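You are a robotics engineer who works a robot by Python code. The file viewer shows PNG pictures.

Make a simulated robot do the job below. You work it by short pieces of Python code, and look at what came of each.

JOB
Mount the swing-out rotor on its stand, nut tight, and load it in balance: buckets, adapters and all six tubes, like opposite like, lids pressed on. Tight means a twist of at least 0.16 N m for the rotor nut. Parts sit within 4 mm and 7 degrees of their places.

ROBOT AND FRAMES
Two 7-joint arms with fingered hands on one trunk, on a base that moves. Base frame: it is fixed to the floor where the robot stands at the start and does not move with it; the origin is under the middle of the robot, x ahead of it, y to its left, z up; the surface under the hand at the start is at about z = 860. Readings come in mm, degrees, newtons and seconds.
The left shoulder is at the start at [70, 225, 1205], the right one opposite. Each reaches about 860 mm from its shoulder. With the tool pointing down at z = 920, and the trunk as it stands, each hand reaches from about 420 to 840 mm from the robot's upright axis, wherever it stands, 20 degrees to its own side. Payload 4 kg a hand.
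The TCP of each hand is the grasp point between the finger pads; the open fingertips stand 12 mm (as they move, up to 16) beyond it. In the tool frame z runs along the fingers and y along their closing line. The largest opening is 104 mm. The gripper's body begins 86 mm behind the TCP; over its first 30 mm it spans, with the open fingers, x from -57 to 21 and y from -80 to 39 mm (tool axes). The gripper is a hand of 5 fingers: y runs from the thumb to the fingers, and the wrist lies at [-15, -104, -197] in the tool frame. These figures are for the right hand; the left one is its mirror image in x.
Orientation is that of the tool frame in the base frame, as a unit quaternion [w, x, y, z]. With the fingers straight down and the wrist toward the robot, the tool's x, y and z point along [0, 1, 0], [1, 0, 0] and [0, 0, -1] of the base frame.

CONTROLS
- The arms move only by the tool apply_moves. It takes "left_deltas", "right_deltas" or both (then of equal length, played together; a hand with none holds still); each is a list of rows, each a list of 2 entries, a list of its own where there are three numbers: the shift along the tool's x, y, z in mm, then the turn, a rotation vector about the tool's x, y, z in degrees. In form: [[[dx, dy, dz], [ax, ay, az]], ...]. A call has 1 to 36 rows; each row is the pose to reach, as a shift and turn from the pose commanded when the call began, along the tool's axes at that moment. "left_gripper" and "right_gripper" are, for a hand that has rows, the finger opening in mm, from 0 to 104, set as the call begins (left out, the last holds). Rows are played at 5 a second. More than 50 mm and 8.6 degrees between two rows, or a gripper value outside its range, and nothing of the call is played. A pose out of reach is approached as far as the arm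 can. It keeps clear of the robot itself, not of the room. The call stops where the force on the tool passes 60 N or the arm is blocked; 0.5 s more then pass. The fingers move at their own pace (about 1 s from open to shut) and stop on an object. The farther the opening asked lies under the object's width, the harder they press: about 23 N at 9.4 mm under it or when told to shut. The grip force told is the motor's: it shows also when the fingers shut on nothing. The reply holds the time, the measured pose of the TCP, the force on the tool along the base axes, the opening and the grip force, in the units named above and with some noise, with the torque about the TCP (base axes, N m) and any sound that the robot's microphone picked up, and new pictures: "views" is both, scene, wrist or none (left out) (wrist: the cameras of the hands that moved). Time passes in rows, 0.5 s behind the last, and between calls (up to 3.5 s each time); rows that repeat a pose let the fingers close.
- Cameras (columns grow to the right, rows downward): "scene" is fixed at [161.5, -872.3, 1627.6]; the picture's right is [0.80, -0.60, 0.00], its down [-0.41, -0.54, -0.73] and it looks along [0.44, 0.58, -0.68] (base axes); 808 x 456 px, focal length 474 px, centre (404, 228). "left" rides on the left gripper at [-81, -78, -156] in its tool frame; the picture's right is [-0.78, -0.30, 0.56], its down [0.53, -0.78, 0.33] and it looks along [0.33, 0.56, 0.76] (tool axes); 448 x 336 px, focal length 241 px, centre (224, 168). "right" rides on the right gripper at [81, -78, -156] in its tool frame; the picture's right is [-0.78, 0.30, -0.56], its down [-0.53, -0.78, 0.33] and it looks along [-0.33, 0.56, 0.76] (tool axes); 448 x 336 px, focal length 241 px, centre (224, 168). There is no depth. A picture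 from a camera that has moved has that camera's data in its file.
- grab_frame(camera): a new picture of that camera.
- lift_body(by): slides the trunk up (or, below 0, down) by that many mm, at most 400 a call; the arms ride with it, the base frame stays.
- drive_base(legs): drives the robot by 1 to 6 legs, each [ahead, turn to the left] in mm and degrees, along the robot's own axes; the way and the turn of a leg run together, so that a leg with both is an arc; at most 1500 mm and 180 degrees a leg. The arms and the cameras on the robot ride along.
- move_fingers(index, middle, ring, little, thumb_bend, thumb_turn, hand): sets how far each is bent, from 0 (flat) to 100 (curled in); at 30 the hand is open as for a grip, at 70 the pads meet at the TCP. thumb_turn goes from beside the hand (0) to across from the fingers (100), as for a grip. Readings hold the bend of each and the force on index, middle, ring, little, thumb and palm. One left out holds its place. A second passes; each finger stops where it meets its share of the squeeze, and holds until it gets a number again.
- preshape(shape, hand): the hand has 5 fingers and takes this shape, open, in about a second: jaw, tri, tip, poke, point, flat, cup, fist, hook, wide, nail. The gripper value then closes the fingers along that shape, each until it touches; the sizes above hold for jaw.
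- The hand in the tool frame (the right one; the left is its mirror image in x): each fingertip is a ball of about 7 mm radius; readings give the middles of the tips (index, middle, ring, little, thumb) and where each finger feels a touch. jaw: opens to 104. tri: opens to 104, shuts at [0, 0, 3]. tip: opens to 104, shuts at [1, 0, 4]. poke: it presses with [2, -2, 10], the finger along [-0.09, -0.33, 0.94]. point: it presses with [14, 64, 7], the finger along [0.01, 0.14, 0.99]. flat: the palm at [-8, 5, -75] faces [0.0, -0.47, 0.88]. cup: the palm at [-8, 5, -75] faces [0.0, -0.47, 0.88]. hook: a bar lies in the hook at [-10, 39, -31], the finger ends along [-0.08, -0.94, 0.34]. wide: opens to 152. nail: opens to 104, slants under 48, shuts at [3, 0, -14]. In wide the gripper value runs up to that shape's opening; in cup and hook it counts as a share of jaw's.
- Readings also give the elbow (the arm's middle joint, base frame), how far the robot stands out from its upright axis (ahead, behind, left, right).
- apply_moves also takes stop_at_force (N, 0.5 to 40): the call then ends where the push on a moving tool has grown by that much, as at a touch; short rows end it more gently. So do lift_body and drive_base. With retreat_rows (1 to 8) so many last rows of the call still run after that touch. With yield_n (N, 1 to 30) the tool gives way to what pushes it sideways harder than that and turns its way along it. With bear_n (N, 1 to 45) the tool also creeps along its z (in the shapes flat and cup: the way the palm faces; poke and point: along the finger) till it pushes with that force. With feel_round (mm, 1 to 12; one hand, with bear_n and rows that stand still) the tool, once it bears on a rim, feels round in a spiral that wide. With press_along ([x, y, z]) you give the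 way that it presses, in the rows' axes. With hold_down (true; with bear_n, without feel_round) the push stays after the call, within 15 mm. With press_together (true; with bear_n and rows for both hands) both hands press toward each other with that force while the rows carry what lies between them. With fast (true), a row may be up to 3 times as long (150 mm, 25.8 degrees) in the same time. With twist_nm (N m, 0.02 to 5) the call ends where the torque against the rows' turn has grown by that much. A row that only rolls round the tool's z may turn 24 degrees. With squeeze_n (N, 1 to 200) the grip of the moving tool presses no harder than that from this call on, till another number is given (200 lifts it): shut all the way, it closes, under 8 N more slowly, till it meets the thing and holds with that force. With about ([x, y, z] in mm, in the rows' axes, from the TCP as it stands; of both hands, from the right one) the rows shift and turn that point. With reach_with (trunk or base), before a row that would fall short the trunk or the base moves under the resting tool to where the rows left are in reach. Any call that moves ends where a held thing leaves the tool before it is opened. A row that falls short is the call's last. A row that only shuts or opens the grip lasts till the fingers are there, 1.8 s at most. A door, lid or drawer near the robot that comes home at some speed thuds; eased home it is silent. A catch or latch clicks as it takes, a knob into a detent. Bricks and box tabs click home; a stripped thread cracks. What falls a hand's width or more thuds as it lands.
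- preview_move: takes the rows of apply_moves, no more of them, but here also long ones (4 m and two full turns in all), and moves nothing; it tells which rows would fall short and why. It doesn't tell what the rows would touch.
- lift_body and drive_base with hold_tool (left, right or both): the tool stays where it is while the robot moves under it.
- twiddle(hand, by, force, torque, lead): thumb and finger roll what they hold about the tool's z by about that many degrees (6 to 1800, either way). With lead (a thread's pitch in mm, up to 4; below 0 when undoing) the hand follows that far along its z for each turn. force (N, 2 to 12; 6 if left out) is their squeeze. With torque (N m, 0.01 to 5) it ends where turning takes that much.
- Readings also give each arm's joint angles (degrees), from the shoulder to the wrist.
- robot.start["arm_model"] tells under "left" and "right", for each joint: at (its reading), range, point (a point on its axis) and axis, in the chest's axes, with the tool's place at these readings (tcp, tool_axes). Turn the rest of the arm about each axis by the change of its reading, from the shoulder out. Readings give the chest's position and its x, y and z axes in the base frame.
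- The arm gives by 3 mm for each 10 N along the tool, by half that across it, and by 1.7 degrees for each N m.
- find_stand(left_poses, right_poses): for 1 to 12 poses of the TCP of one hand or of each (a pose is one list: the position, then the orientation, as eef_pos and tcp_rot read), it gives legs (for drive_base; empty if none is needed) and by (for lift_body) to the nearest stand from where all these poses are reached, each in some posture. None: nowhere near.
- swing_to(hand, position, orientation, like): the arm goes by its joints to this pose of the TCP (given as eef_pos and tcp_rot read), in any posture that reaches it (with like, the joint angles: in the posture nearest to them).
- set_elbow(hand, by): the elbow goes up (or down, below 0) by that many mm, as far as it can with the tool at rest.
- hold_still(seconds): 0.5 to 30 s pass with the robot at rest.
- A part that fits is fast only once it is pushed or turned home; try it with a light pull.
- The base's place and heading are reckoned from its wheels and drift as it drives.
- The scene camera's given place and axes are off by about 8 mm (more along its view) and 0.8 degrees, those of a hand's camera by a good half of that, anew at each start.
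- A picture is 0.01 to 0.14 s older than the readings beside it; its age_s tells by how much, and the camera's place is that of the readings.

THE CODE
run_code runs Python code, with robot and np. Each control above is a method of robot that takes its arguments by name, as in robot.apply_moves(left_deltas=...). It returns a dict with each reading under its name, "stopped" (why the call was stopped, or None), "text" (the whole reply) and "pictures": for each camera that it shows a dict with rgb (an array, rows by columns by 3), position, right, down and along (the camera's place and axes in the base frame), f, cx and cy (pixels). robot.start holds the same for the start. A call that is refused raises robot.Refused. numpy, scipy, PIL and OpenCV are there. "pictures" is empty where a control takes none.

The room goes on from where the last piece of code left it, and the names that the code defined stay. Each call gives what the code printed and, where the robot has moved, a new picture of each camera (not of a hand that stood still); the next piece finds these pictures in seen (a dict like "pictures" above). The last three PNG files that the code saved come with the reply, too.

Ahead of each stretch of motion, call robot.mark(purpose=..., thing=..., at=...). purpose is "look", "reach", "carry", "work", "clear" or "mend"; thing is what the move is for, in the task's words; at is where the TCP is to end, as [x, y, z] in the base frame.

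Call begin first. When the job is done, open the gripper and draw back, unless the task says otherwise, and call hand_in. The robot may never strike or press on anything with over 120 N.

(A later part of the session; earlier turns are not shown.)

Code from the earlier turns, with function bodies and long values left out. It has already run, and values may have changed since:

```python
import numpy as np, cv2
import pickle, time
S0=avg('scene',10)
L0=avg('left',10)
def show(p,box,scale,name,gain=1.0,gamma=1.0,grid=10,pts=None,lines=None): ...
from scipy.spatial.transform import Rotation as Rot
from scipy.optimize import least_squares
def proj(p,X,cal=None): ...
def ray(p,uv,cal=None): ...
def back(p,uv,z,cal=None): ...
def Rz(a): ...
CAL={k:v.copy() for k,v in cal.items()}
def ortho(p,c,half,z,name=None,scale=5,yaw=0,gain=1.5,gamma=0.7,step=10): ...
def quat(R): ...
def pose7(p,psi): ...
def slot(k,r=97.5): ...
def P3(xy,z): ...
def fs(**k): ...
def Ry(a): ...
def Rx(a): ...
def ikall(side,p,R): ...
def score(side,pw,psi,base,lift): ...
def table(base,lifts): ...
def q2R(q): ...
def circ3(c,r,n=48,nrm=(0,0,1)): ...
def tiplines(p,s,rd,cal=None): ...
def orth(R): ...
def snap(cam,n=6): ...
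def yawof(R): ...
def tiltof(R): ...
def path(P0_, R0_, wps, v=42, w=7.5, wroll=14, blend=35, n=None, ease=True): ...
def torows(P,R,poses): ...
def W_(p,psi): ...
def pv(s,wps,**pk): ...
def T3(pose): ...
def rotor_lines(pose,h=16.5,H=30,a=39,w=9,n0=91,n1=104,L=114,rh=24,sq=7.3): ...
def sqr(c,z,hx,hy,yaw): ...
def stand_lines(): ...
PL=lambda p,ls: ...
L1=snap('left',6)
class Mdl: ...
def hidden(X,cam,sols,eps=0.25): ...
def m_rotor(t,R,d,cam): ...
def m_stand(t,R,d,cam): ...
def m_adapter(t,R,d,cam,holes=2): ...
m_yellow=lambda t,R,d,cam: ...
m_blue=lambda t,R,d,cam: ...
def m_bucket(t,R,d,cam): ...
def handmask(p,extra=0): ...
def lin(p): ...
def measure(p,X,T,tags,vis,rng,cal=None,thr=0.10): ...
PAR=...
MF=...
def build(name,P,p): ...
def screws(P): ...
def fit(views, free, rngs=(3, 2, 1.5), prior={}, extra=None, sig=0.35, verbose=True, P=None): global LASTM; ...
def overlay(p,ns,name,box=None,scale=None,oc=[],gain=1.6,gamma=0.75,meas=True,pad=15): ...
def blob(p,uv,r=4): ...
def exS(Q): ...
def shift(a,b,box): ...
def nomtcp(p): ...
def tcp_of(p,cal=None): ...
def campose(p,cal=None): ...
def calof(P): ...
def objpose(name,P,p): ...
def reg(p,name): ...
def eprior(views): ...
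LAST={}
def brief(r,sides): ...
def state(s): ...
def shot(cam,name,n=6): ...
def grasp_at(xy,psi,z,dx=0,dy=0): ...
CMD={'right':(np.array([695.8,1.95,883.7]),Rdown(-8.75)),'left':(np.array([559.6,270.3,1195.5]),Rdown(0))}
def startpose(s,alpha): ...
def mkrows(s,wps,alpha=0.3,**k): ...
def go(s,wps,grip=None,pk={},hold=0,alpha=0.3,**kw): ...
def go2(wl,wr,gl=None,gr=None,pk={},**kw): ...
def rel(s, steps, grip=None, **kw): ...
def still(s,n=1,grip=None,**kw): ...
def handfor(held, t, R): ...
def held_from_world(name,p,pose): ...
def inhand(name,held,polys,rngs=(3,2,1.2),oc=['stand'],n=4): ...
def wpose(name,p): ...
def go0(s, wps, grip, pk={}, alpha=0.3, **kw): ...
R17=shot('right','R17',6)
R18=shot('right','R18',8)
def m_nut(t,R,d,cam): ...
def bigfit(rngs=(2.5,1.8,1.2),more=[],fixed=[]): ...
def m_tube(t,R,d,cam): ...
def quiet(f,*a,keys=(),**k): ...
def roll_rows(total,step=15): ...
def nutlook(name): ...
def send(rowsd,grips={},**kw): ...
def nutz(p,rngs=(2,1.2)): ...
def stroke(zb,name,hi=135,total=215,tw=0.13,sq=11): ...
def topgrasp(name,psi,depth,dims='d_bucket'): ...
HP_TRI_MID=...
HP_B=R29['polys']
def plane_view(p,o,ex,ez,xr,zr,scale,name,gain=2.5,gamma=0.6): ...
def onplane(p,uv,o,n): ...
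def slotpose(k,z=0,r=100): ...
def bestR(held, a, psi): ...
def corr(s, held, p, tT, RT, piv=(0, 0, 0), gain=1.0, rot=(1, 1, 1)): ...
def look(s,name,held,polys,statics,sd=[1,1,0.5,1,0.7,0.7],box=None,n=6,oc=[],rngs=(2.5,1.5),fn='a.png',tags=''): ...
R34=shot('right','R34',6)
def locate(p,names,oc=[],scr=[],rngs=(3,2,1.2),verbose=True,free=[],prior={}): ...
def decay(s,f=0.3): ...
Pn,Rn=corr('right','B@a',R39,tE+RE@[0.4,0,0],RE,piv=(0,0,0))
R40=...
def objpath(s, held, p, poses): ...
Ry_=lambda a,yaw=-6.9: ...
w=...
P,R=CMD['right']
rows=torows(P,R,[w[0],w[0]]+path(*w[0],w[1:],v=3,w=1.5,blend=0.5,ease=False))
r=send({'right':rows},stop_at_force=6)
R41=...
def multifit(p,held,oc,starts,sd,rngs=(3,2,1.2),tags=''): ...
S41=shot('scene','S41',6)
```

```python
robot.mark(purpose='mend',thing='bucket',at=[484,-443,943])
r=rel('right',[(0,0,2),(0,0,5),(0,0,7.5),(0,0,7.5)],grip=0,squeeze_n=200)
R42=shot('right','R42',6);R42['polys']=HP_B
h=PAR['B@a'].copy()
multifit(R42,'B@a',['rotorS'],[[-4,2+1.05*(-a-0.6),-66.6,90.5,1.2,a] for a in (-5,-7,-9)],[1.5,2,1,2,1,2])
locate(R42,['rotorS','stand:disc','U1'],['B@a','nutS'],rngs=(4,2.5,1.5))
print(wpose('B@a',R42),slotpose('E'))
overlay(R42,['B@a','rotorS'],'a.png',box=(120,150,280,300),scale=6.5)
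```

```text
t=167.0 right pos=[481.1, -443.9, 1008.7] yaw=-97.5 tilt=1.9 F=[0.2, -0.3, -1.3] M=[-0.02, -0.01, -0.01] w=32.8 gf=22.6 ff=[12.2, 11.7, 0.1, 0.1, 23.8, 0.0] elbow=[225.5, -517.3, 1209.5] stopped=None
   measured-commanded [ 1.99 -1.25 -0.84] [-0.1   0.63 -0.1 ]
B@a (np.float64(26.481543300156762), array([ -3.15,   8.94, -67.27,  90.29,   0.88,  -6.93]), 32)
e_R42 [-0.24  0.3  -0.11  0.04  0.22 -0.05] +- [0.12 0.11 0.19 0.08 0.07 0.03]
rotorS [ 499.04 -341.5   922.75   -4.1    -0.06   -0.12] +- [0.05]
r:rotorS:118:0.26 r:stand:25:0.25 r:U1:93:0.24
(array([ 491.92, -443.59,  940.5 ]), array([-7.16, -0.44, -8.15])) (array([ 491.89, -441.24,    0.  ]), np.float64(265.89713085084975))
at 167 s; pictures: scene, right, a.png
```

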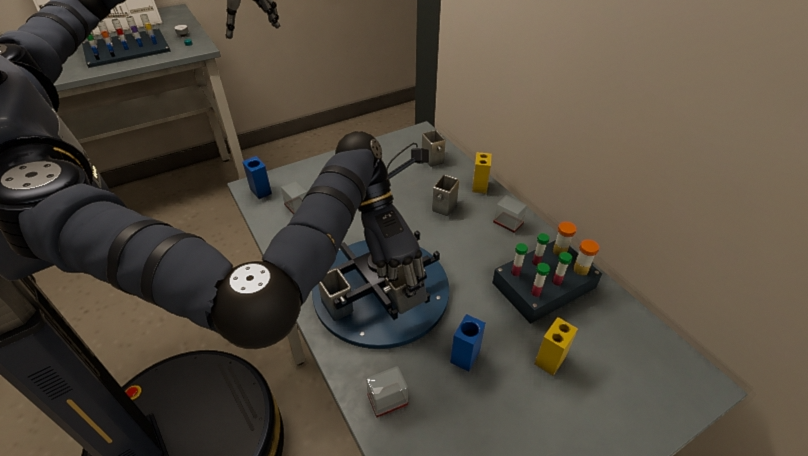

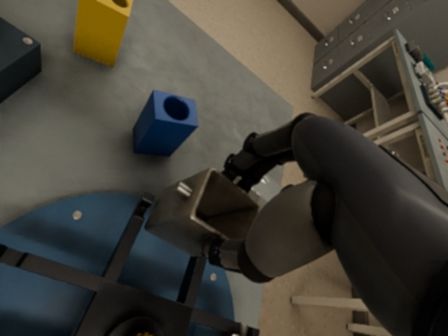

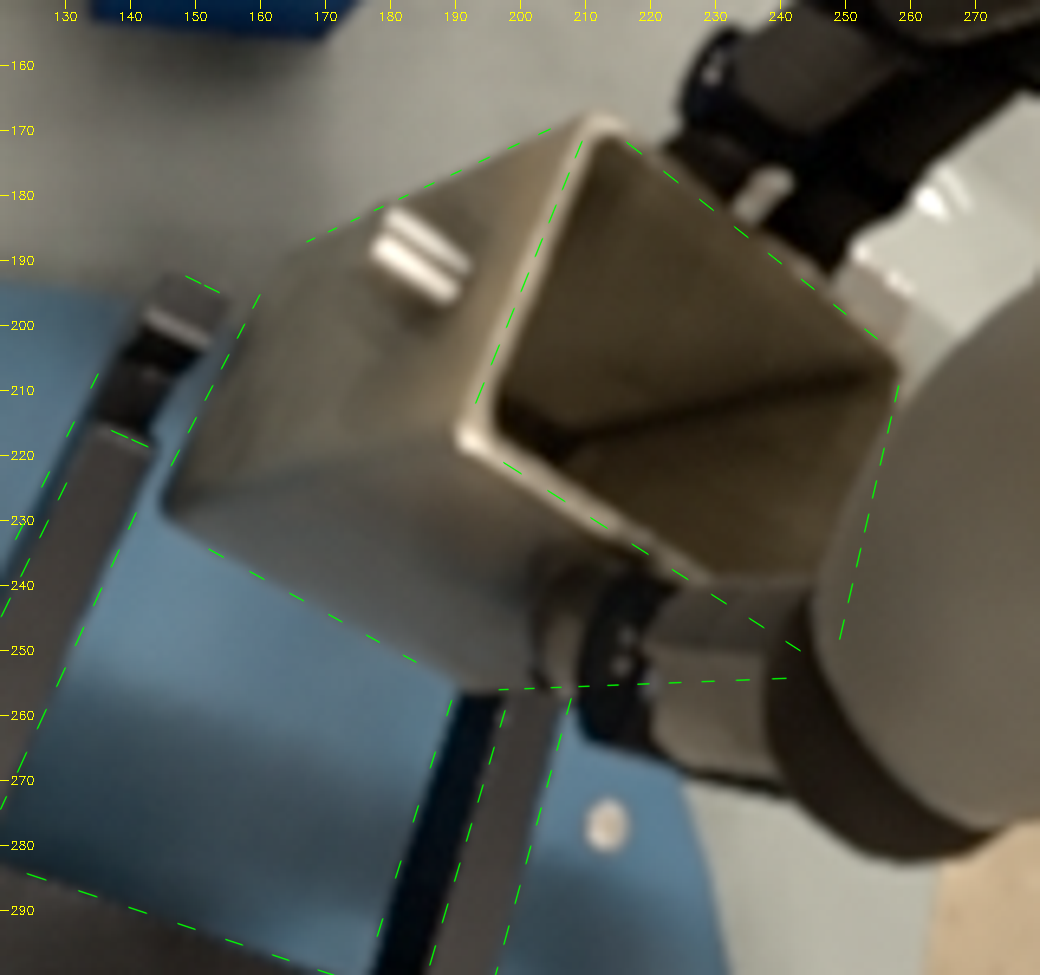

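```python
w=objpath('right','B@a',R42,[([486.3,-440.8,942.0],Ry_(-6.5))])
r=go('right',w,pk=dict(v=3,w=1.5),alpha=0,stop_at_force=6)
R43=look('right','R43','B@a',HP_B,['rotorS','stand:disc','U1'],sd=[1.5,2,0.7,2,1,2],rngs=(4,2.5,1.5),oc=['nutS'])
def refit_rotor(p,names,oc,yaws):
    best=None; e0=PAR[p['drift']].copy()
    for y in yaws:
        PAR['rotorS'][3]=y; PAR[p['drift']]=e0.copy(); locate(p,names,oc,verbose=False)
        p_,n,i,m,nv,w=LASTM[0]; rr=((proj(p,build(n,PAR,p).out()[0][i])-m)*nv).sum(1); sc=(w*np.exp(-(rr/0.5)**2)).sum()
        if best is None or sc>best[0]: best=(sc,PAR['rotorS'].copy(),PAR[p['drift']].copy())
    PAR['rotorS']=best[1];PAR[p['drift']]=best[2];CAL.update(calof(PAR)); print('rotor',best)
refit_rotor(R43,['rotorS','stand:disc','U1'],['B@a','nutS'],(-4,-5.5,-7))
print(wpose('B@a',R43),slotpose('E'))
overlay(R43,['B@a','rotorS'],'a.png',box=(120,150,280,300),scale=6.5)
```

```text
t=168.3 right pos=[475.7, -439.6, 1009.7] yaw=-96.8 tilt=1.0 F=[0.2, -0.4, -1.5] M=[-0.01, 0.01, 0.02] w=32.8 gf=23.1 ff=[12.3, 11.5, 0.0, 0.0, 23.9, 0.1] elbow=[223.6, -515.1, 1210.1] stopped=None
   measured-commanded [ 0.67  0.68 -0.22] [-0.24  0.53  0.2 ]
B@a [ -3.12   9.46 -67.24  89.99   0.88  -7.37] +- [0.2  0.14 0.54 0.35 0.16 0.14]
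r:B@a:34:0.11
   e [ 0.74 -0.1   0.48 -0.06  0.22 -0.08] world [ 486.58 -439.57  943.26] [-6.93 -0.22 -7.06]
rotor (np.float64(76.70860589403553), array([ 499.04, -341.5 ,  922.75,   -6.62,   -0.06,   -0.12]), array([ 0.84, -0.05,  0.63, -0.05,  0.24, -0.1 ]))
(array([ 486.65, -439.52,  943.41]), array([-6.94, -0.21, -7.04])) (array([ 487.52, -440.83,    0.  ]), np.float64(263.3813138005365))
at 168 s; pictures: scene, right, a.png
```

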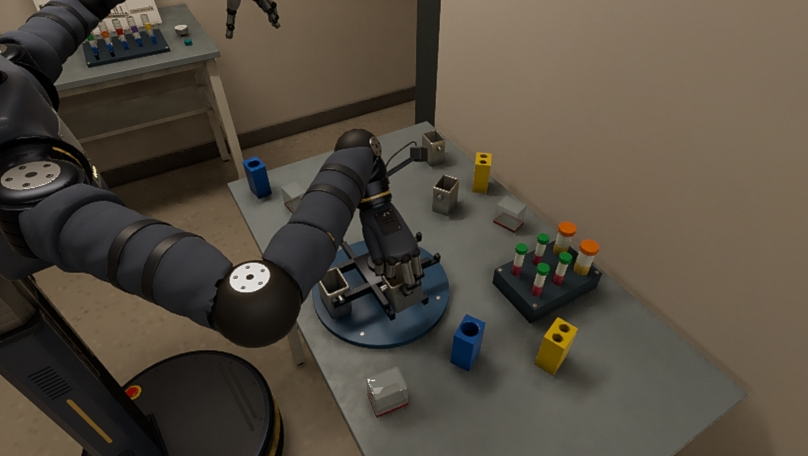

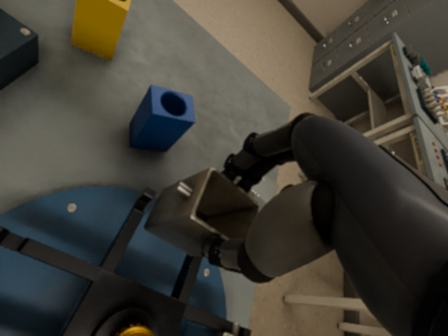

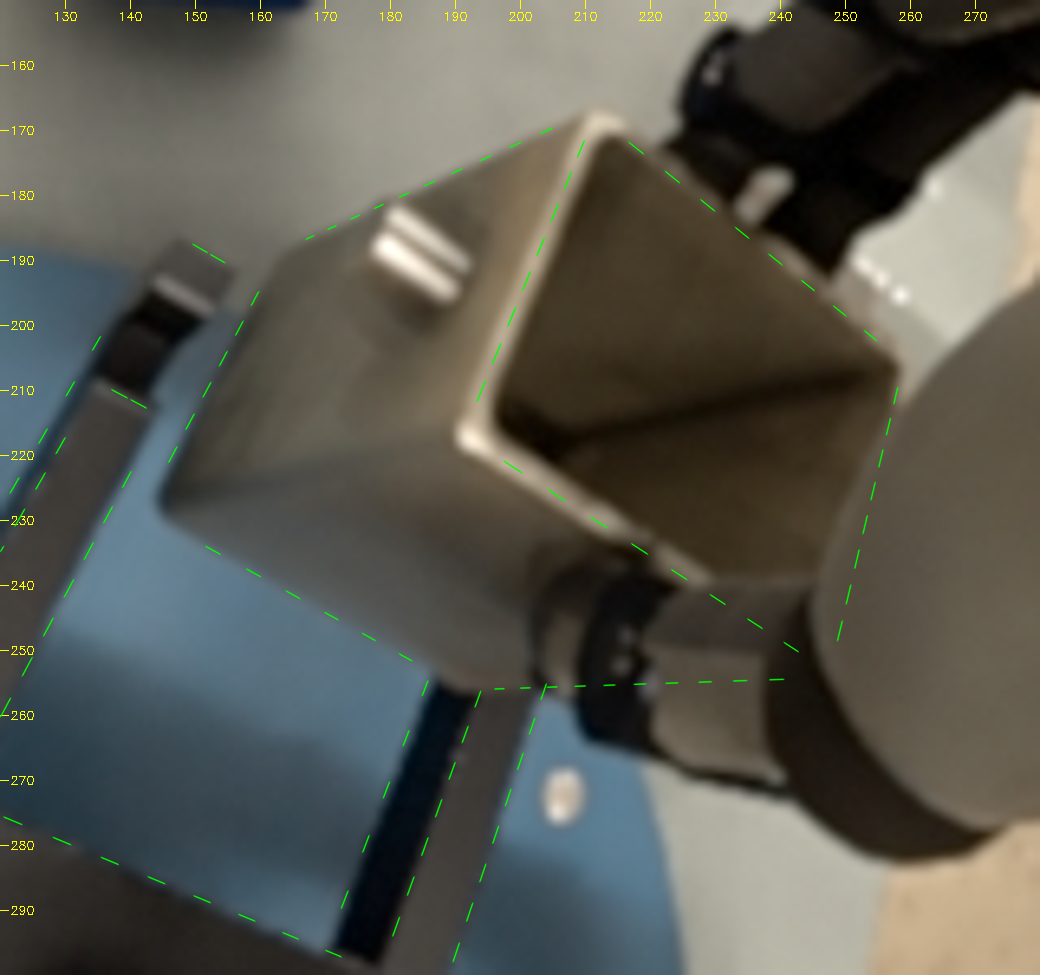

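```python
w=objpath('right','B@a',R43,[([486.3,-440.4,934.0],Ry_(-6.5)),([486.6,-440.7,922],Ry_(-2.5)),([486.3,-440.7,908],Ry_(0)),([486.5,-440.7,873],Ry_(0))])
r=go('right',w,pk=dict(v=5,w=1.5,blend=2),alpha=0,stop_at_force=6)
R44=shot('right','R44',6);R44['polys']=HP_B
refit_rotor(R44,['rotorS','stand:disc','U1'],['B@a','nutS'],(-5.5,-7,-8.5))
multifit(R44,'B@a',['rotorS'],[[-3.1,2+1.05*(-a-0.6),-67,90.3,1,a] for a in (-4,-7,-10)],[1.5,2,1,2,1,2])
print(wpose('B@a',R44),slotpose('E'))
overlay(R44,['B@a','rotorS'],'a.png',box=(100,130,300,320),scale=5)
```

```text
t=172.0 right pos=[483.3, -442.0, 942.2] yaw=-96.9 tilt=7.3 F=[-0.3, 0.0, 3.5] M=[0.03, -0.04, 0.01] w=32.8 gf=22.9 ff=[12.3, 11.8, 0.0, 0.0, 24.5, 0.0] elbow=[247.3, -499.9, 1184.1] stopped=None
   measured-commanded [-0.63  0.76  1.42] [-0.12  0.68  0.09]
rotor (np.float64(53.6601142480704), array([ 499.04, -341.5 ,  922.75,   -7.15,   -0.06,   -0.12]), array([ 0.39,  0.03,  1.01, -0.05,  0.16, -0.05]))
B@a (np.float64(19.59167768639782), array([ -3.29,  10.17, -66.76,  89.91,   1.26,  -7.99]), 26)
(array([ 485.46, -440.32,  875.4 ]), array([-7.09,  0.48, -0.55])) (array([ 486.61, -440.72,    0.  ]), np.float64(262.85444963690185))
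at 172 s; pictures: scene, right, a.png
```

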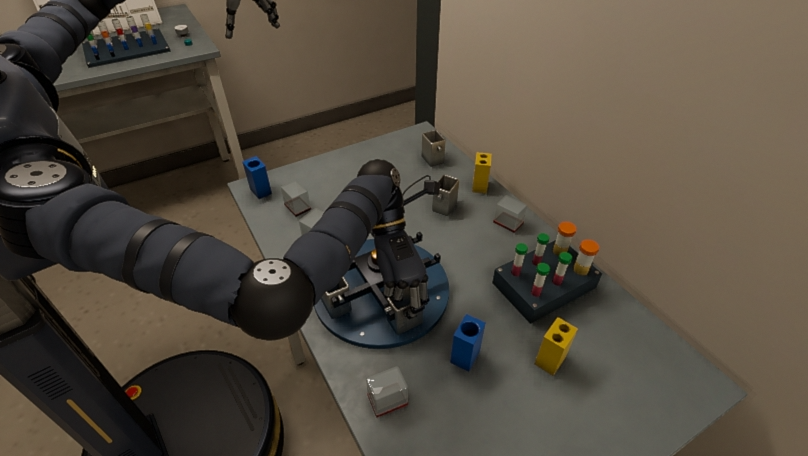

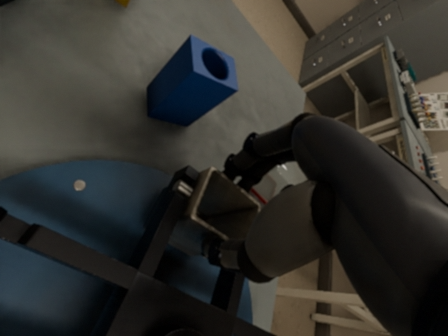

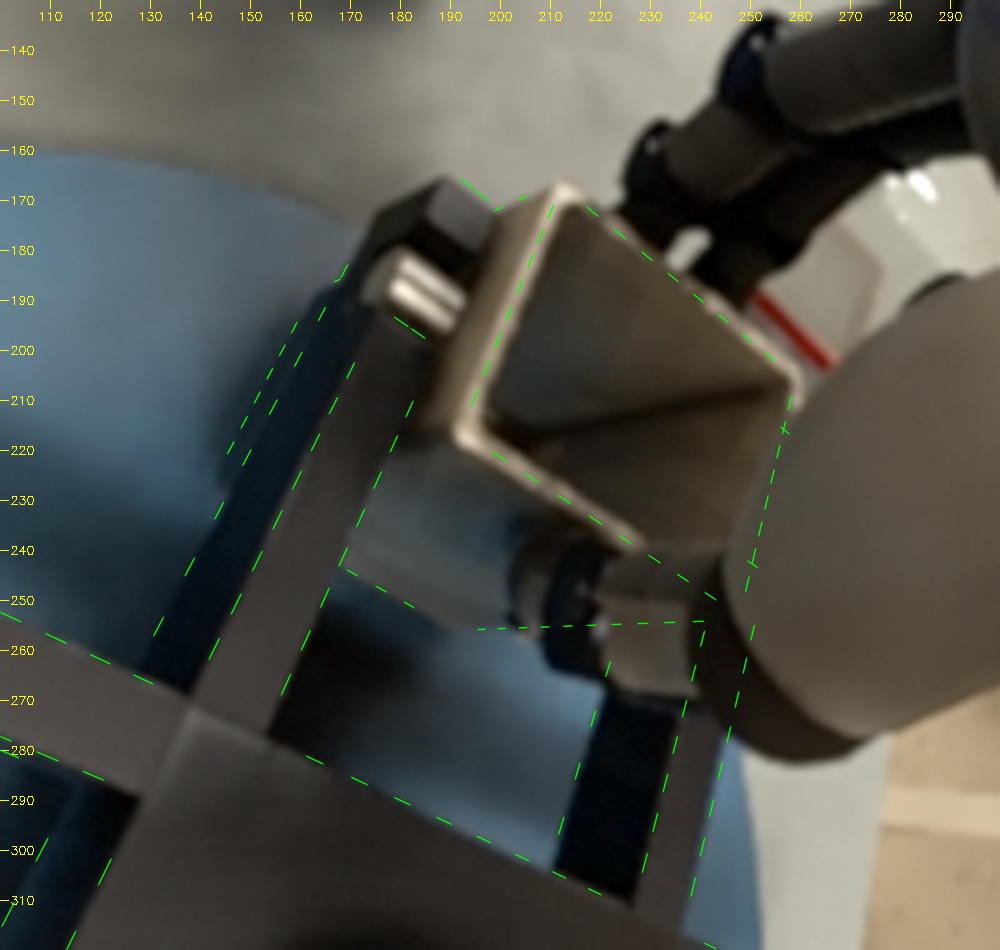

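```python
P,R=CMD['right']
robot.mark(purpose='clear',thing='bucket',at=[440,-440,1080])
r=go0('right',[(P+[3,0,50],R),([450,-440,1075],-70)],64,alpha=0,pk=dict(v=36))
R45=shot('right','R45',6); S45=shot('scene','S45',6)
print(r['chest position'],r['stands out'],r['trunk travel left (down, up)'])
for uv in [(125,243),(122,215),(15,287)]:
    t,d=ray(S0,uv)
    for y in (-130,-60,0,60): print(uv,t+d*(y-t[1])/d[1])
PAR['BE']=np.array([486.3,-440.6,877.3,-7,0,0.])
overlay(R45,['rotorS','BS','BE'],'a.png',box=(0,0,448,336),scale=3,oc=['nutS'])
```

```text
t=175.9 right pos=[451.7, -441.4, 1072.3] yaw=-70.1 tilt=0.6 F=[0.2, 0.3, -0.3] M=[-0.01, -0.02, 0.08] w=63.2 gf=0.0 ff=[0.1, 0.0, 0.1, 0.1, 0.0, 0.1] elbow=[165.8, -540.7, 1225.3] stopped=None
   measured-commanded [ 2.   -0.29 -2.37] [0.1  0.58 0.05]
[0.7, 0.5, 1224.3] [636.0, 270.0, 564.0, 611.0] [-720.0, 220.0]
(125, 243) [ 122.1  -130.   1056.56]
(125, 243) [ 118.13  -60.   1002.37]
(125, 243) [114.72   0.   955.92]
(125, 243) [111.32  60.   909.47]
(122, 215) [ 138.58 -130.   1111.78]
(122, 215) [ 136.17  -60.   1062.81]
(122, 215) [ 134.09    0.   1020.83]
(122, 215) [132.02  60.   978.85]
(15, 287) [ -39.73 -130.   1056.7 ]
(15, 287) [ -58.99  -60.   1002.52]
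(15, 287) [-75.5    0.   956.08]
(15, 287) [-92.01  60.   909.64]
at 176 s; pictures: scene, right, a.png
```

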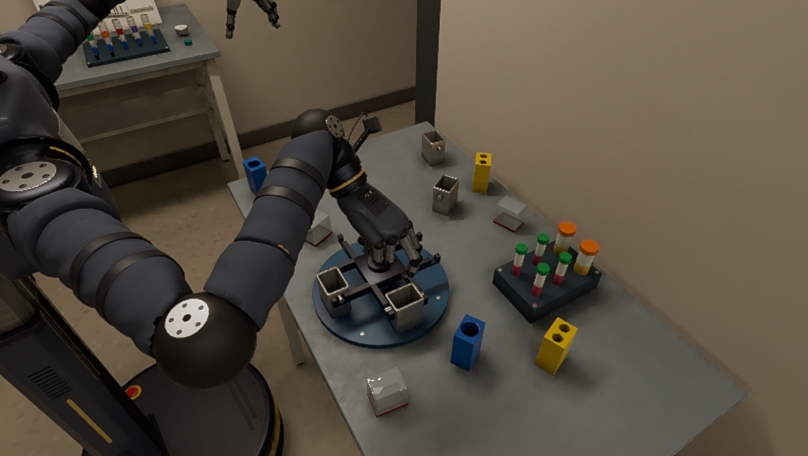

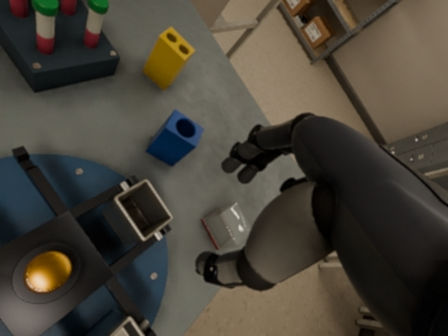

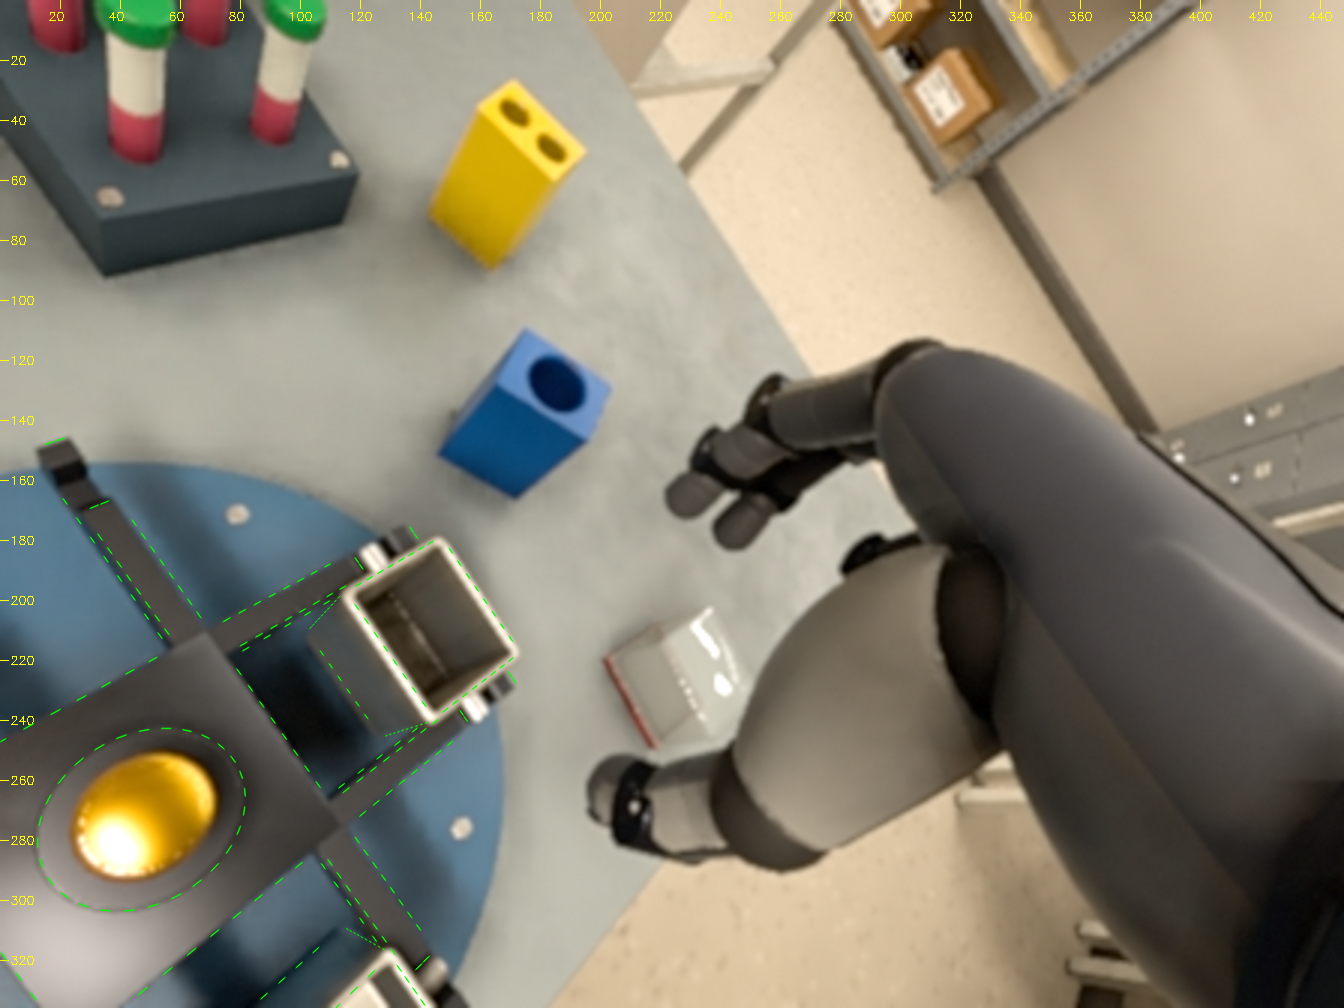

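```python
sl=lambda k,z:list(slotpose(k,z)[0])
REQ=[('left',[877,-45,930],[-11.9],'B1'),('left',[773,-219,930],[-64.8],'B2'),('left',sl('N',945),[-7],'lN'),('left',sl('N',1050),[-7],'lNh'),('left',sl('W',945),[-97],'lW'),('left',sl('W',1050),[-97],'lWh'),
('left',[435,108,945],[-89],'U2'),('left',sl('S',965),[-97],'lS'),('left',sl('S',1060),[-97],'lSh'),('left',[483,-2,905],[-87.3],'D1'),('left',[472,-122,905],[-73.3],'D2'),
('right',[899,-212,945],[-46.3],'Y1'),('right',[652,-659,945],[-76.4],'Y2'),('right',[534,-561,945],[-66.6],'U1'),('right',sl('N',965),[-7],'rN'),('right',sl('N',1090),[-7],'rNh'),
('right',sl('W',965),[-97,83],'rW'),('right',sl('W',1090),[-97,83],'rWh'),('right',sl('E',965),[-97,83],'rE'),('right',sl('E',1090),[-97,83],'rEh'),('right',sl('S',1090),[-97,83],'rSh'),
('right',[836,-570,972],[-30],'O2'),('right',[842,-510,972],[-10],'O1'),('right',[860,-355,905],[12.7],'D3'),('right',[371,-546,905],[77.2],'D4')]
def allscores(base,lift): return [max(score(s,p,psi,base,lift)[0] for psi in ps) for s,p,ps,n in REQ]
t=time.time();out=[]
for bx in (170,200,230):
  for by in (-120,-170,-220):
    for hd in (-15,-5,5):
      for lift in (60,130):
        sc=allscores((bx,by,hd),lift); out.append((min(sc),np.mean(np.minimum(sc,30)),bx,by,hd,lift,REQ[int(np.argmin(sc))][3]))
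out.sort(reverse=True); print(time.time()-t)
for o in out[:12]: print(o)
o=out[0]; print({n[3]:round(float(s)) for n,s in zip(REQ,allscores(o[2:5],o[5]))})
```

```text
1.0021374225616455
(np.float64(-5.098573970526331), np.float64(23.418421037978128), 170, -220, 5, 60, 'Y1')
(np.float64(-15.505105108798745), np.float64(21.53785623030171), 200, -170, -5, 60, 'rSh')
(np.float64(-19.183128048936737), np.float64(24.02882243240786), 200, -170, -5, 130, 'Y1')
(np.float64(-22.588213393864265), np.float64(21.88158258597215), 200, -220, 5, 130, 'rNh')
(np.float64(-22.66401919471886), np.float64(19.09054196214973), 230, -220, -5, 130, 'rSh')
(np.float64(-23.692698898331628), np.float64(22.414587282580186), 200, -220, -5, 60, 'Y1')
(np.float64(-26.331357080898783), np.float64(17.086525163047234), 200, -220, 5, 60, 'rNh')
(np.float64(-26.85378152689151), np.float64(22.431911841941066), 170, -170, 5, 130, 'rSh')
(np.float64(-27.03286401754781), np.float64(24.068563935460535), 170, -220, 5, 130, 'Y1')
(np.float64(-27.49369825948429), np.float64(22.774070990382388), 170, -120, -5, 60, 'rSh')
(np.float64(-28.37630491728237), np.float64(23.448369808722173), 170, -120, -5, 130, 'Y1')
(np.float64(-28.627179377677038), np.float64(18.84343396062438), 200, -120, -15, 60, 'U2')
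{'B1': 45, 'B2': 37, 'lN': 17, 'lNh': 16, 'lW': 50, 'lWh': 50, 'U2': 54, 'lS': 32, 'lSh': 30, 'D1': 61, 'D2': 43, 'Y1': -5, 'Y2': 27, 'U1': 8, 'rN': 23, 'rNh': 4, 'rW': 44, 'rWh': 26, 'rE': 29, 'rEh': 10, 'rSh': 11, 'O2': 49, 'O1': 57, 'D3': 57, 'D4': 33}
at 176 s; pictures: none, as the robot has not moved
```

```python
def vline(p,uv1,uv2):
    t,a=ray(p,uv1);_,b=ray(p,uv2);n=np.cross(a,b);return n/np.linalg.norm(n),t
show(R34,(300,40,448,150),7,'a.png',gain=1.3); show(R17,(330,100,448,190),8,'b.png',gain=1.3)
REQ=[('left',*q[1:]) if q[3]=='Y1' else q for q in REQ if q[3] not in ('rW','rWh')]+[('right',sl('W',990),[-97,83],'rW'),('right',sl('W',1100),[-97,83],'rWh')]
out=[]
for bx in (130,150,170,190,210):
  for by in (-130,-160,-190,-220,-250):
    for hd in (-25,-18,-11,-4,3):
      for lift in (40,90,140,190):
        sc=allscores((bx,by,hd),lift); out.append((round(float(min(sc)),1),round(float(np.mean(np.minimum(sc,30))),1),bx,by,hd,lift,REQ[int(np.argmin(sc))][3]))
out.sort(reverse=True)
for o in out[:14]: print(o)
for o in out[:3]: print({n[3]:round(float(s)) for n,s in zip(REQ,allscores(o[2:5],o[5]))})
```

```text
(20.2, 28.9, 190, -190, -11, 140, 'rSh')
(19.6, 28.5, 170, -160, -11, 90, 'rSh')
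(18.9, 28.6, 170, -190, -11, 140, 'D3')
(18.4, 28.5, 170, -220, -4, 90, 'U1')
(18.3, 28.3, 170, -160, -11, 140, 'Y1')
(17.8, 28.5, 150, -190, -11, 90, 'D3')
(17.4, 28.0, 190, -220, -4, 140, 'rSh')
(17.3, 28.3, 170, -250, -4, 90, 'U1')
(17.2, 27.3, 190, -220, -4, 90, 'U1')
(17.0, 28.6, 170, -190, -11, 90, 'D2')
(16.7, 28.0, 150, -250, -4, 40, 'Y1')
(16.6, 28.7, 170, -220, -11, 140, 'D3')
(16.1, 28.1, 190, -160, -11, 190, 'D3')
(15.5, 28.6, 150, -220, -11, 90, 'D3')
{'B1': 67, 'B2': 57, 'lN': 26, 'lNh': 24, 'lW': 56, 'lWh': 56, 'U2': 42, 'lS': 41, 'lSh': 38, 'D1': 66, 'D2': 44, 'Y1': 44, 'Y2': 34, 'U1': 23, 'rN': 37, 'rNh': 35, 'rE': 66, 'rEh': 56, 'rSh': 20, 'O2': 55, 'O1': 53, 'D3': 34, 'D4': 58, 'rW': 58, 'rWh': 58}
{'B1': 62, 'B2': 53, 'lN': 23, 'lNh': 22, 'lW': 52, 'lWh': 58, 'U2': 35, 'lS': 36, 'lSh': 34, 'D1': 46, 'D2': 23, 'Y1': 33, 'Y2': 35, 'U1': 26, 'rN': 39, 'rNh': 37, 'rE': 60, 'rEh': 47, 'rSh': 20, 'O2': 55, 'O1': 54, 'D3': 37, 'D4': 53, 'rW': 59, 'rWh': 57}
{'B1': 64, 'B2': 55, 'lN': 26, 'lNh': 26, 'lW': 57, 'lWh': 59, 'U2': 44, 'lS': 42, 'lSh': 40, 'D1': 66, 'D2': 56, 'Y1': 26, 'Y2': 35, 'U1': 24, 'rN': 39, 'rNh': 37, 'rE': 65, 'rEh': 56, 'rSh': 23, 'O2': 51, 'O1': 50, 'D3': 19, 'D4': 62, 'rW': 57, 'rWh': 58}
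at 176 s; pictures: a.png, b.png
```

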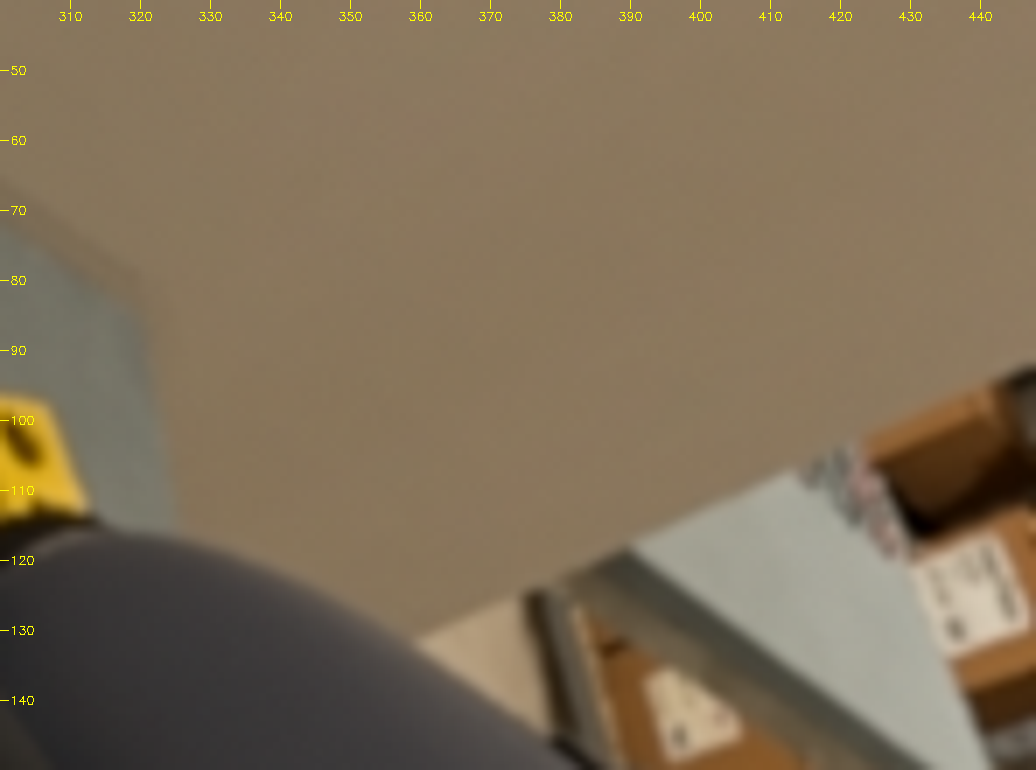

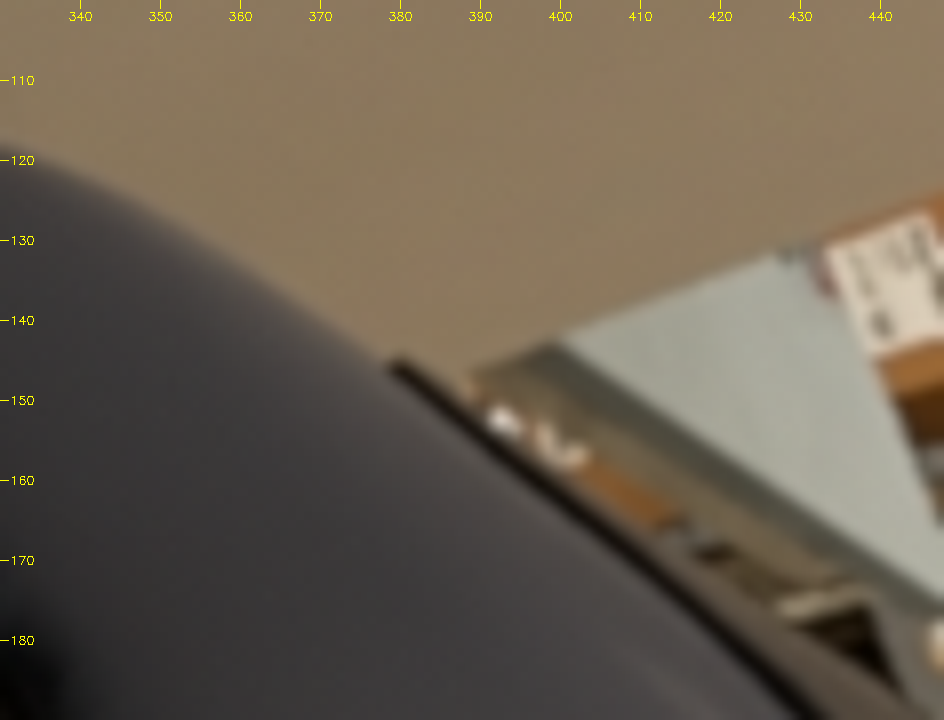

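```python
def vert_edge(obs):
    A=[];b=[]
    for p,uv in obs:
        t,d=ray(p,uv);n=np.array([-d[1],d[0]]);n/=np.linalg.norm(n);A.append(n);b.append(n@t[:2])
    x=np.linalg.lstsq(np.array(A),np.array(b),rcond=None)[0];return x,np.array(A)@x-b
e2=vert_edge([(R34,(360,131.3)),(R34,(413,107.2)),(R17,(400,142.3)),(R17,(427,131.7)),(R45,(211,26)),(R18,(240,20))][:4]);print(e2)
e1=vert_edge([(S0,(436.2,20)),(S0,(435,120)),(L0,(100,0)),(L0,(233,121)),(L1,(290,67))]);print(e1)
for n in ('Y1','B1'):
    d=e2[0]-e1[0];d/=np.linalg.norm(d);nn=np.array([-d[1],d[0]]);print(n,(e1[0]-PAR[n][:2])@nn,np.degrees(np.arctan2(nn[1],nn[0])))
S45['polys']=[[(280,100),(385,110),(425,250),(422,275),(360,268),(330,230),(250,340),(150,340)]]
R45['polys']=HP_TRI_MID
fit([(R45,['rotorS','stand:disc','BE','U1','Y2'],['nutS']),(S45,['rotorS','BS','BE'],['nutS'])],['rotorS','BS','BE','e_R45'],prior=eprior([(R45,)]),rngs=(2.5,1.5,1.2),sig=0.5)
ortho(R34,PAR['BS'][:2],45,951.5,'a.png',scale=11,yaw=-7.6,gain=1.0,gamma=1.0,step=5)
```

```text
(array([  863.69, -1296.63]), array([-0.13,  0.14,  0.57, -0.58]))
(array([1012.52,  118.55]), array([-4.88,  5.36, -0.8 , -0.14,  0.57]))
Y1 78.67976993049733 -6.003198685100515
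B1 117.59397934879475 -6.003198685100515
rotorS [ 498.61 -341.21  923.01   -7.13    0.4    -0.34] +- [0.14 0.14 0.26 0.06 0.19 0.16]
BS [ 399.19 -329.64  877.61   83.23    0.29   -0.3 ] +- [1.12 2.7  3.53 0.56 0.33 0.5 ]
BE [ 485.5  -439.3   876.76   -7.46    0.8    -0.11] +- [0.33 0.24 0.27 0.38 0.21 0.29]
e_R45 [-0.26 -0.31  1.45  0.06  0.17 -0.08] +- [0.18 0.23 0.21 0.06 0.05 0.03]
r:rotorS:154:0.20 r:stand:35:0.14 r:BE:52:0.08 r:U1:93:0.19 r:Y2:93:0.17 s:rotorS:125:0.08 s:BS:59:0.07 s:BE:56:0.08
at 176 s; pictures: a.png
```

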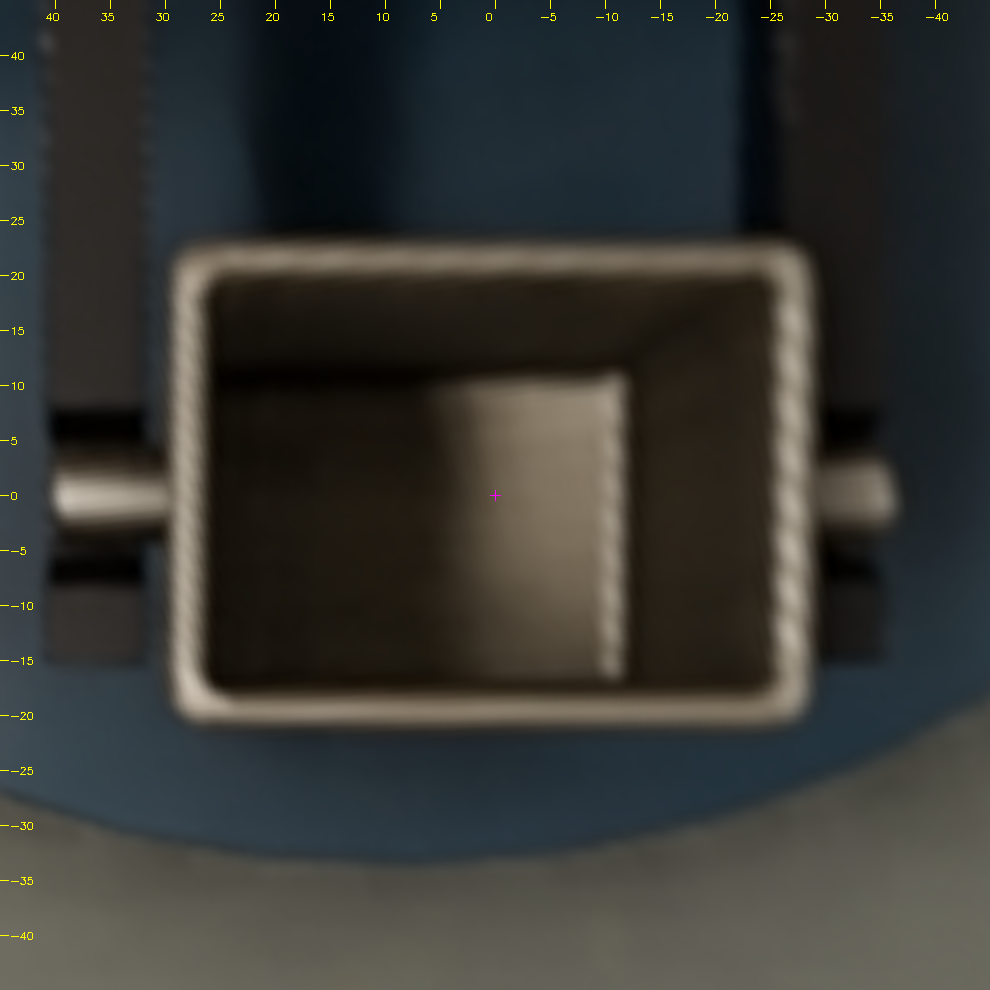

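```python
robot.mark(purpose='reach',thing='bucket',at=[877,-45,930])
r=robot.lift_body(by=100); brief(r,['left','right']); print(r['chest position'])
r=robot.drive_base(legs=[[0,-45],[255,0],[0,34]]); brief(r,['left','right']); print(r['chest position'],r['robot x, y, heading'],r['chest axes'])
L50=shot('left','L50',8);R50=shot('right','R50',8);S50=shot('scene','S50',6)
```

```text
t=177.7 left pos=[560.0, 266.1, 1293.2] yaw=0.0 tilt=0.0 F=[0.2, -0.8, 0.2] M=[0.01, 0.01, -0.01] w=103.7 gf=0.0 ff=[0.0, 0.0, 0.0, 0.1, 0.0, 0.0] elbow=[266.7, 487.4, 1357.7] stopped=None
t=177.7 right pos=[450.5, -440.8, 1173.4] yaw=-70.1 tilt=0.6 F=[0.6, -0.6, -0.2] M=[-0.01, -0.02, -0.01] w=63.2 gf=0.1 ff=[0.0, 0.0, 0.1, 0.0, 0.0, 0.0] elbow=[162.4, -539.6, 1335.0] stopped=None
[1.3, 0.2, 1322.9]
t=183.8 left pos=[784.7, -16.0, 1295.4] yaw=-9.8 tilt=0.0 F=[0.4, -0.1, 0.1] M=[0.02, 0.01, -0.01] w=103.5 gf=0.1 ff=[0.1, 0.1, 0.0, 0.0, 0.1, 0.0] elbow=[532.1, 250.9, 1356.3] stopped=None
t=183.8 right pos=[553.9, -693.2, 1173.2] yaw=-80.0 tilt=0.8 F=[0.5, 0.2, -1.0] M=[0.01, 0.0, 0.02] w=63.2 gf=0.0 ff=[0.0, 0.0, 0.1, 0.0, 0.0, 0.0] elbow=[256.9, -747.7, 1329.4] stopped=None
[187.0, -182.5, 1322.3] [183.3, -184.4, -9.9] [[0.9851, -0.1719, -0.0002], [0.1719, 0.9851, 0.0001], [0.0002, -0.0001, 1.0]]
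at 184 s; pictures: scene, right, left
```

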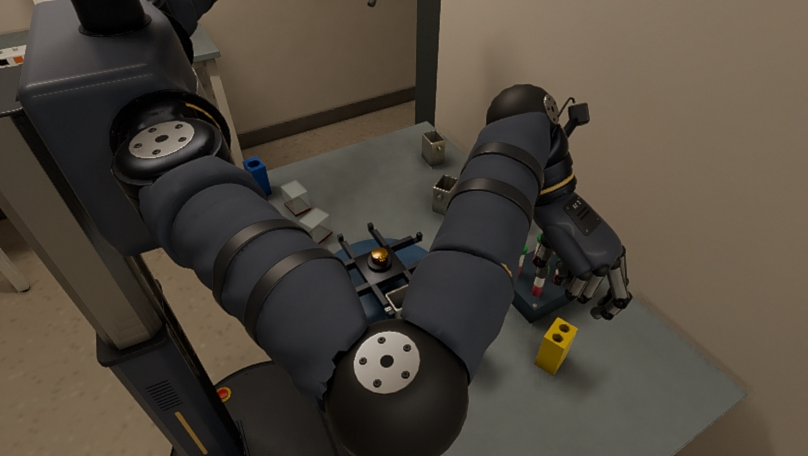

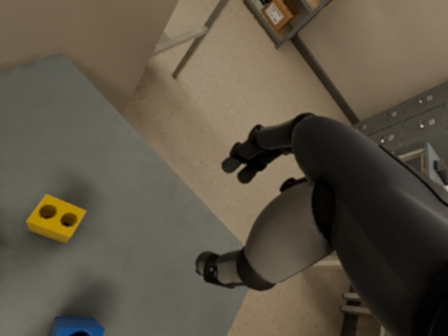

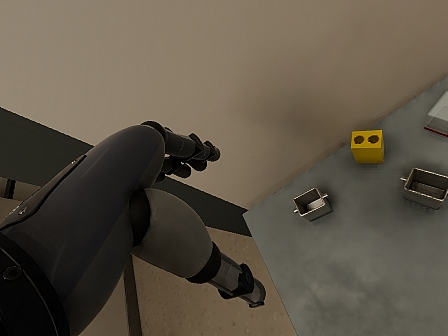

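```python
PIV=np.array([185,-184,0.])
PAR['e_odo']=np.zeros(3);CAL['e_odo']=PAR['e_odo']
def odo(P,R,cal=None):
    o=(cal or CAL)['e_odo'];Q=Rz(o[2]); return Q@(P-PIV)+PIV+[o[0],o[1],0],Q@R
def tcp_of(p,cal=None):
    P,R=nomtcp(p)
    if p.get('odo'): P,R=odo(P,R,cal)
    d=(cal or CAL).get(p.get('drift'))
    if d is None: return P,R
    return P+d[:3],Rot.from_rotvec(np.radians(d[3:6])).as_matrix()@R
def state(s):
    p=dict(robot.grab_frame(camera=s)['pictures'][s]); p['cam']=s
    P,R=nomtcp(p); r=LAST['r']
    return odo((P+np.array(r[s+'_eef_pos']))/2, orth(R+0.5*q2R(r[s+'_tcp_rot'])))
_shot=shot
def shot(cam,name,n=6):
    p=_shot(cam,name,n); p['odo']=True; return p
L50['odo']=R50['odo']=True
# let the fit know that pictures depend on the drift
import inspect
_dep_extra={'e_odo'}
def fit(views,free,rngs=(3,2,1.5),prior={},extra=None,sig=0.35,verbose=True,P=None):
    P=PAR if P is None else P
    fr=[(f,list(range(len(P[f])))) if isinstance(f,str) else f for f in free]
    P00={k:v.copy() for k,v in P.items()}
    def put(x):
        Q=dict(P);o=0
        for k,ix in fr:
            Q[k]=Q[k].copy();Q[k][ix]=x[o:o+len(ix)];o+=len(ix)
        return Q
    for rng in rngs:
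        M=[]
        for v in views:
            p,ns=v[0],v[1]; oc=v[2] if len(v)>2 else []
            ms={n:build(n.split(':')[0],P,p) for n in list(ns)+list(oc)}; sols=sum([m.sol for m in ms.values()],[]); cam=campose(p,calof(P))[0]
            for n in ns:
                X,T=ms[n].out(); vis=~hidden(X,cam,sols)
                if ':' in n: vis&=np.isin(ms[n].tag,n.split(':')[1].split(','))
                i,m,nv,w=measure(p,X,T,ms[n].tag,vis,rng,calof(P))
                if len(i): M.append((p,n.split(':')[0],i,m,nv,w))
        def blocks(Q,only=None):
            out=[];cq=calof(Q)
            for p,n,i,m,nv,w in M:
                dep={n,MF[n[0]][1],'cal_'+p['cam'],'zt',p.get('drift'),'e_odo' if p.get('odo') else None}
                out.append(None if (only and only not in dep) else ((proj(p,build(n,Q,p).out()[0][i],cq)-m)*nv).sum(1)*w/sig)
            r=[np.zeros(0)]
            for k,(mu,sd) in prior.items(): r.append((Q[k]-(P00[k] if mu is None else mu))/sd)
            if extra: r.append(np.asarray(extra(Q)))
            return out,np.concatenate(r)
        x=np.concatenate([P[k][ix] for k,ix in fr]); keys=[k for k,ix in fr for _ in ix]
        for it in range(3):
            b0,e0_=blocks(put(x)); r0=np.concatenate(b0+[e0_]); J=np.zeros((len(r0),len(x)))
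            for j in range(len(x)):
                y=x.copy();y[j]+=0.01;b,e=blocks(put(y),keys[j])
                J[:,j]=(np.concatenate([b0[k] if b[k] is None else b[k] for k in range(len(b))]+[e])-r0)/0.01
            ne=len(r0)-len(e0_); dx=np.zeros(len(x))
            for _ in range(8):
                rr=r0+J@dx; w=np.ones(len(r0)); w[:ne]=1/(1+(rr[:ne]/(1.0+0.4*rng))**2)
                Hs=J.T@(J*w[:,None])+1e-3*np.eye(len(x)); dx=-np.linalg.solve(Hs,J.T@(w*r0))
            x=x+dx
            if np.abs(dx).max()<0.3: break
        P.update(put(x))
    sd=np.sqrt(np.diag(np.linalg.inv(Hs)));o=0
    CAL.update(calof(P))
    b0,_=blocks(P)
    if verbose:
        for k,ix in fr: print(k,P[k],'+-',sd[o:o+len(ix)]);o+=len(ix)
        print(' '.join(f"{p['cam'][0]}:{n}:{len(i)}:{np.median(np.abs(b))*sig:.2f}" for (p,n,i,m,nv,w),b in zip(M,b0)))
    global LASTM; LASTM=M
    return P
zt=PAR['zt'][0]
def topc(n,h): return np.array([*PAR[n][:2],zt+h])
pts=[(L50,topc('B1',74.4),(310.8,200.7)),(L50,topc('Y1',87.5),(366.7,139.2)),(R50,topc('Y2',87.5),(57.8,215.8))]
for p,X,uv in pts: print(proj(p,X),uv,X-back(p,uv,X[2]))
def f(o):
    c=dict(CAL);c['e_odo']=o;return np.concatenate([proj(p,X,c)-uv for p,X,uv in pts])
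o=least_squares(f,np.zeros(3));print(o.x,o.fun);PAR['e_odo']=o.x;CAL.update(calof(PAR))
R50['polys']=HP_TRI_MID
v=[(L50,['B1','B2','Y1']),(R50,['Y2','U1'])]
fit(v,['e_odo','e_L50','e_R50'],prior=eprior(v),rngs=(3,2,1.2),sig=0.5)
overlay(L50,['B1','B2','Y1'],'a.png');overlay(R50,['Y2','U1'],'b.png')
```

```text
[308.91 202.74] (310.8, 200.7) [-0.94  5.82  0.  ]
[367.   140.52] (366.7, 139.2) [-2.52  1.61  0.  ]
[ 61.4  216.67] (57.8, 215.8) [-3.8  -1.56  0.  ]
[-3.04  0.6  -0.02] [-2.66  0.89 -0.77  0.29  1.68 -0.94]
e_odo [-2.75 -0.38 -0.02] +- [0.65 0.81 0.06]
e_L50 [ 0.22  0.54 -0.13  0.08 -0.01 -0.04] +- [0.61 0.57 0.46 0.06 0.07 0.06]
e_R50 [-0.22 -0.54 -0.56 -0.06  0.05  0.04] +- [0.61 0.57 0.48 0.07 0.07 0.06]
l:B1:63:0.18 l:B2:43:0.14 l:Y1:99:0.21 r:Y2:88:0.09 r:U1:36:0.13
at 184 s; pictures: a.png, b.png
```

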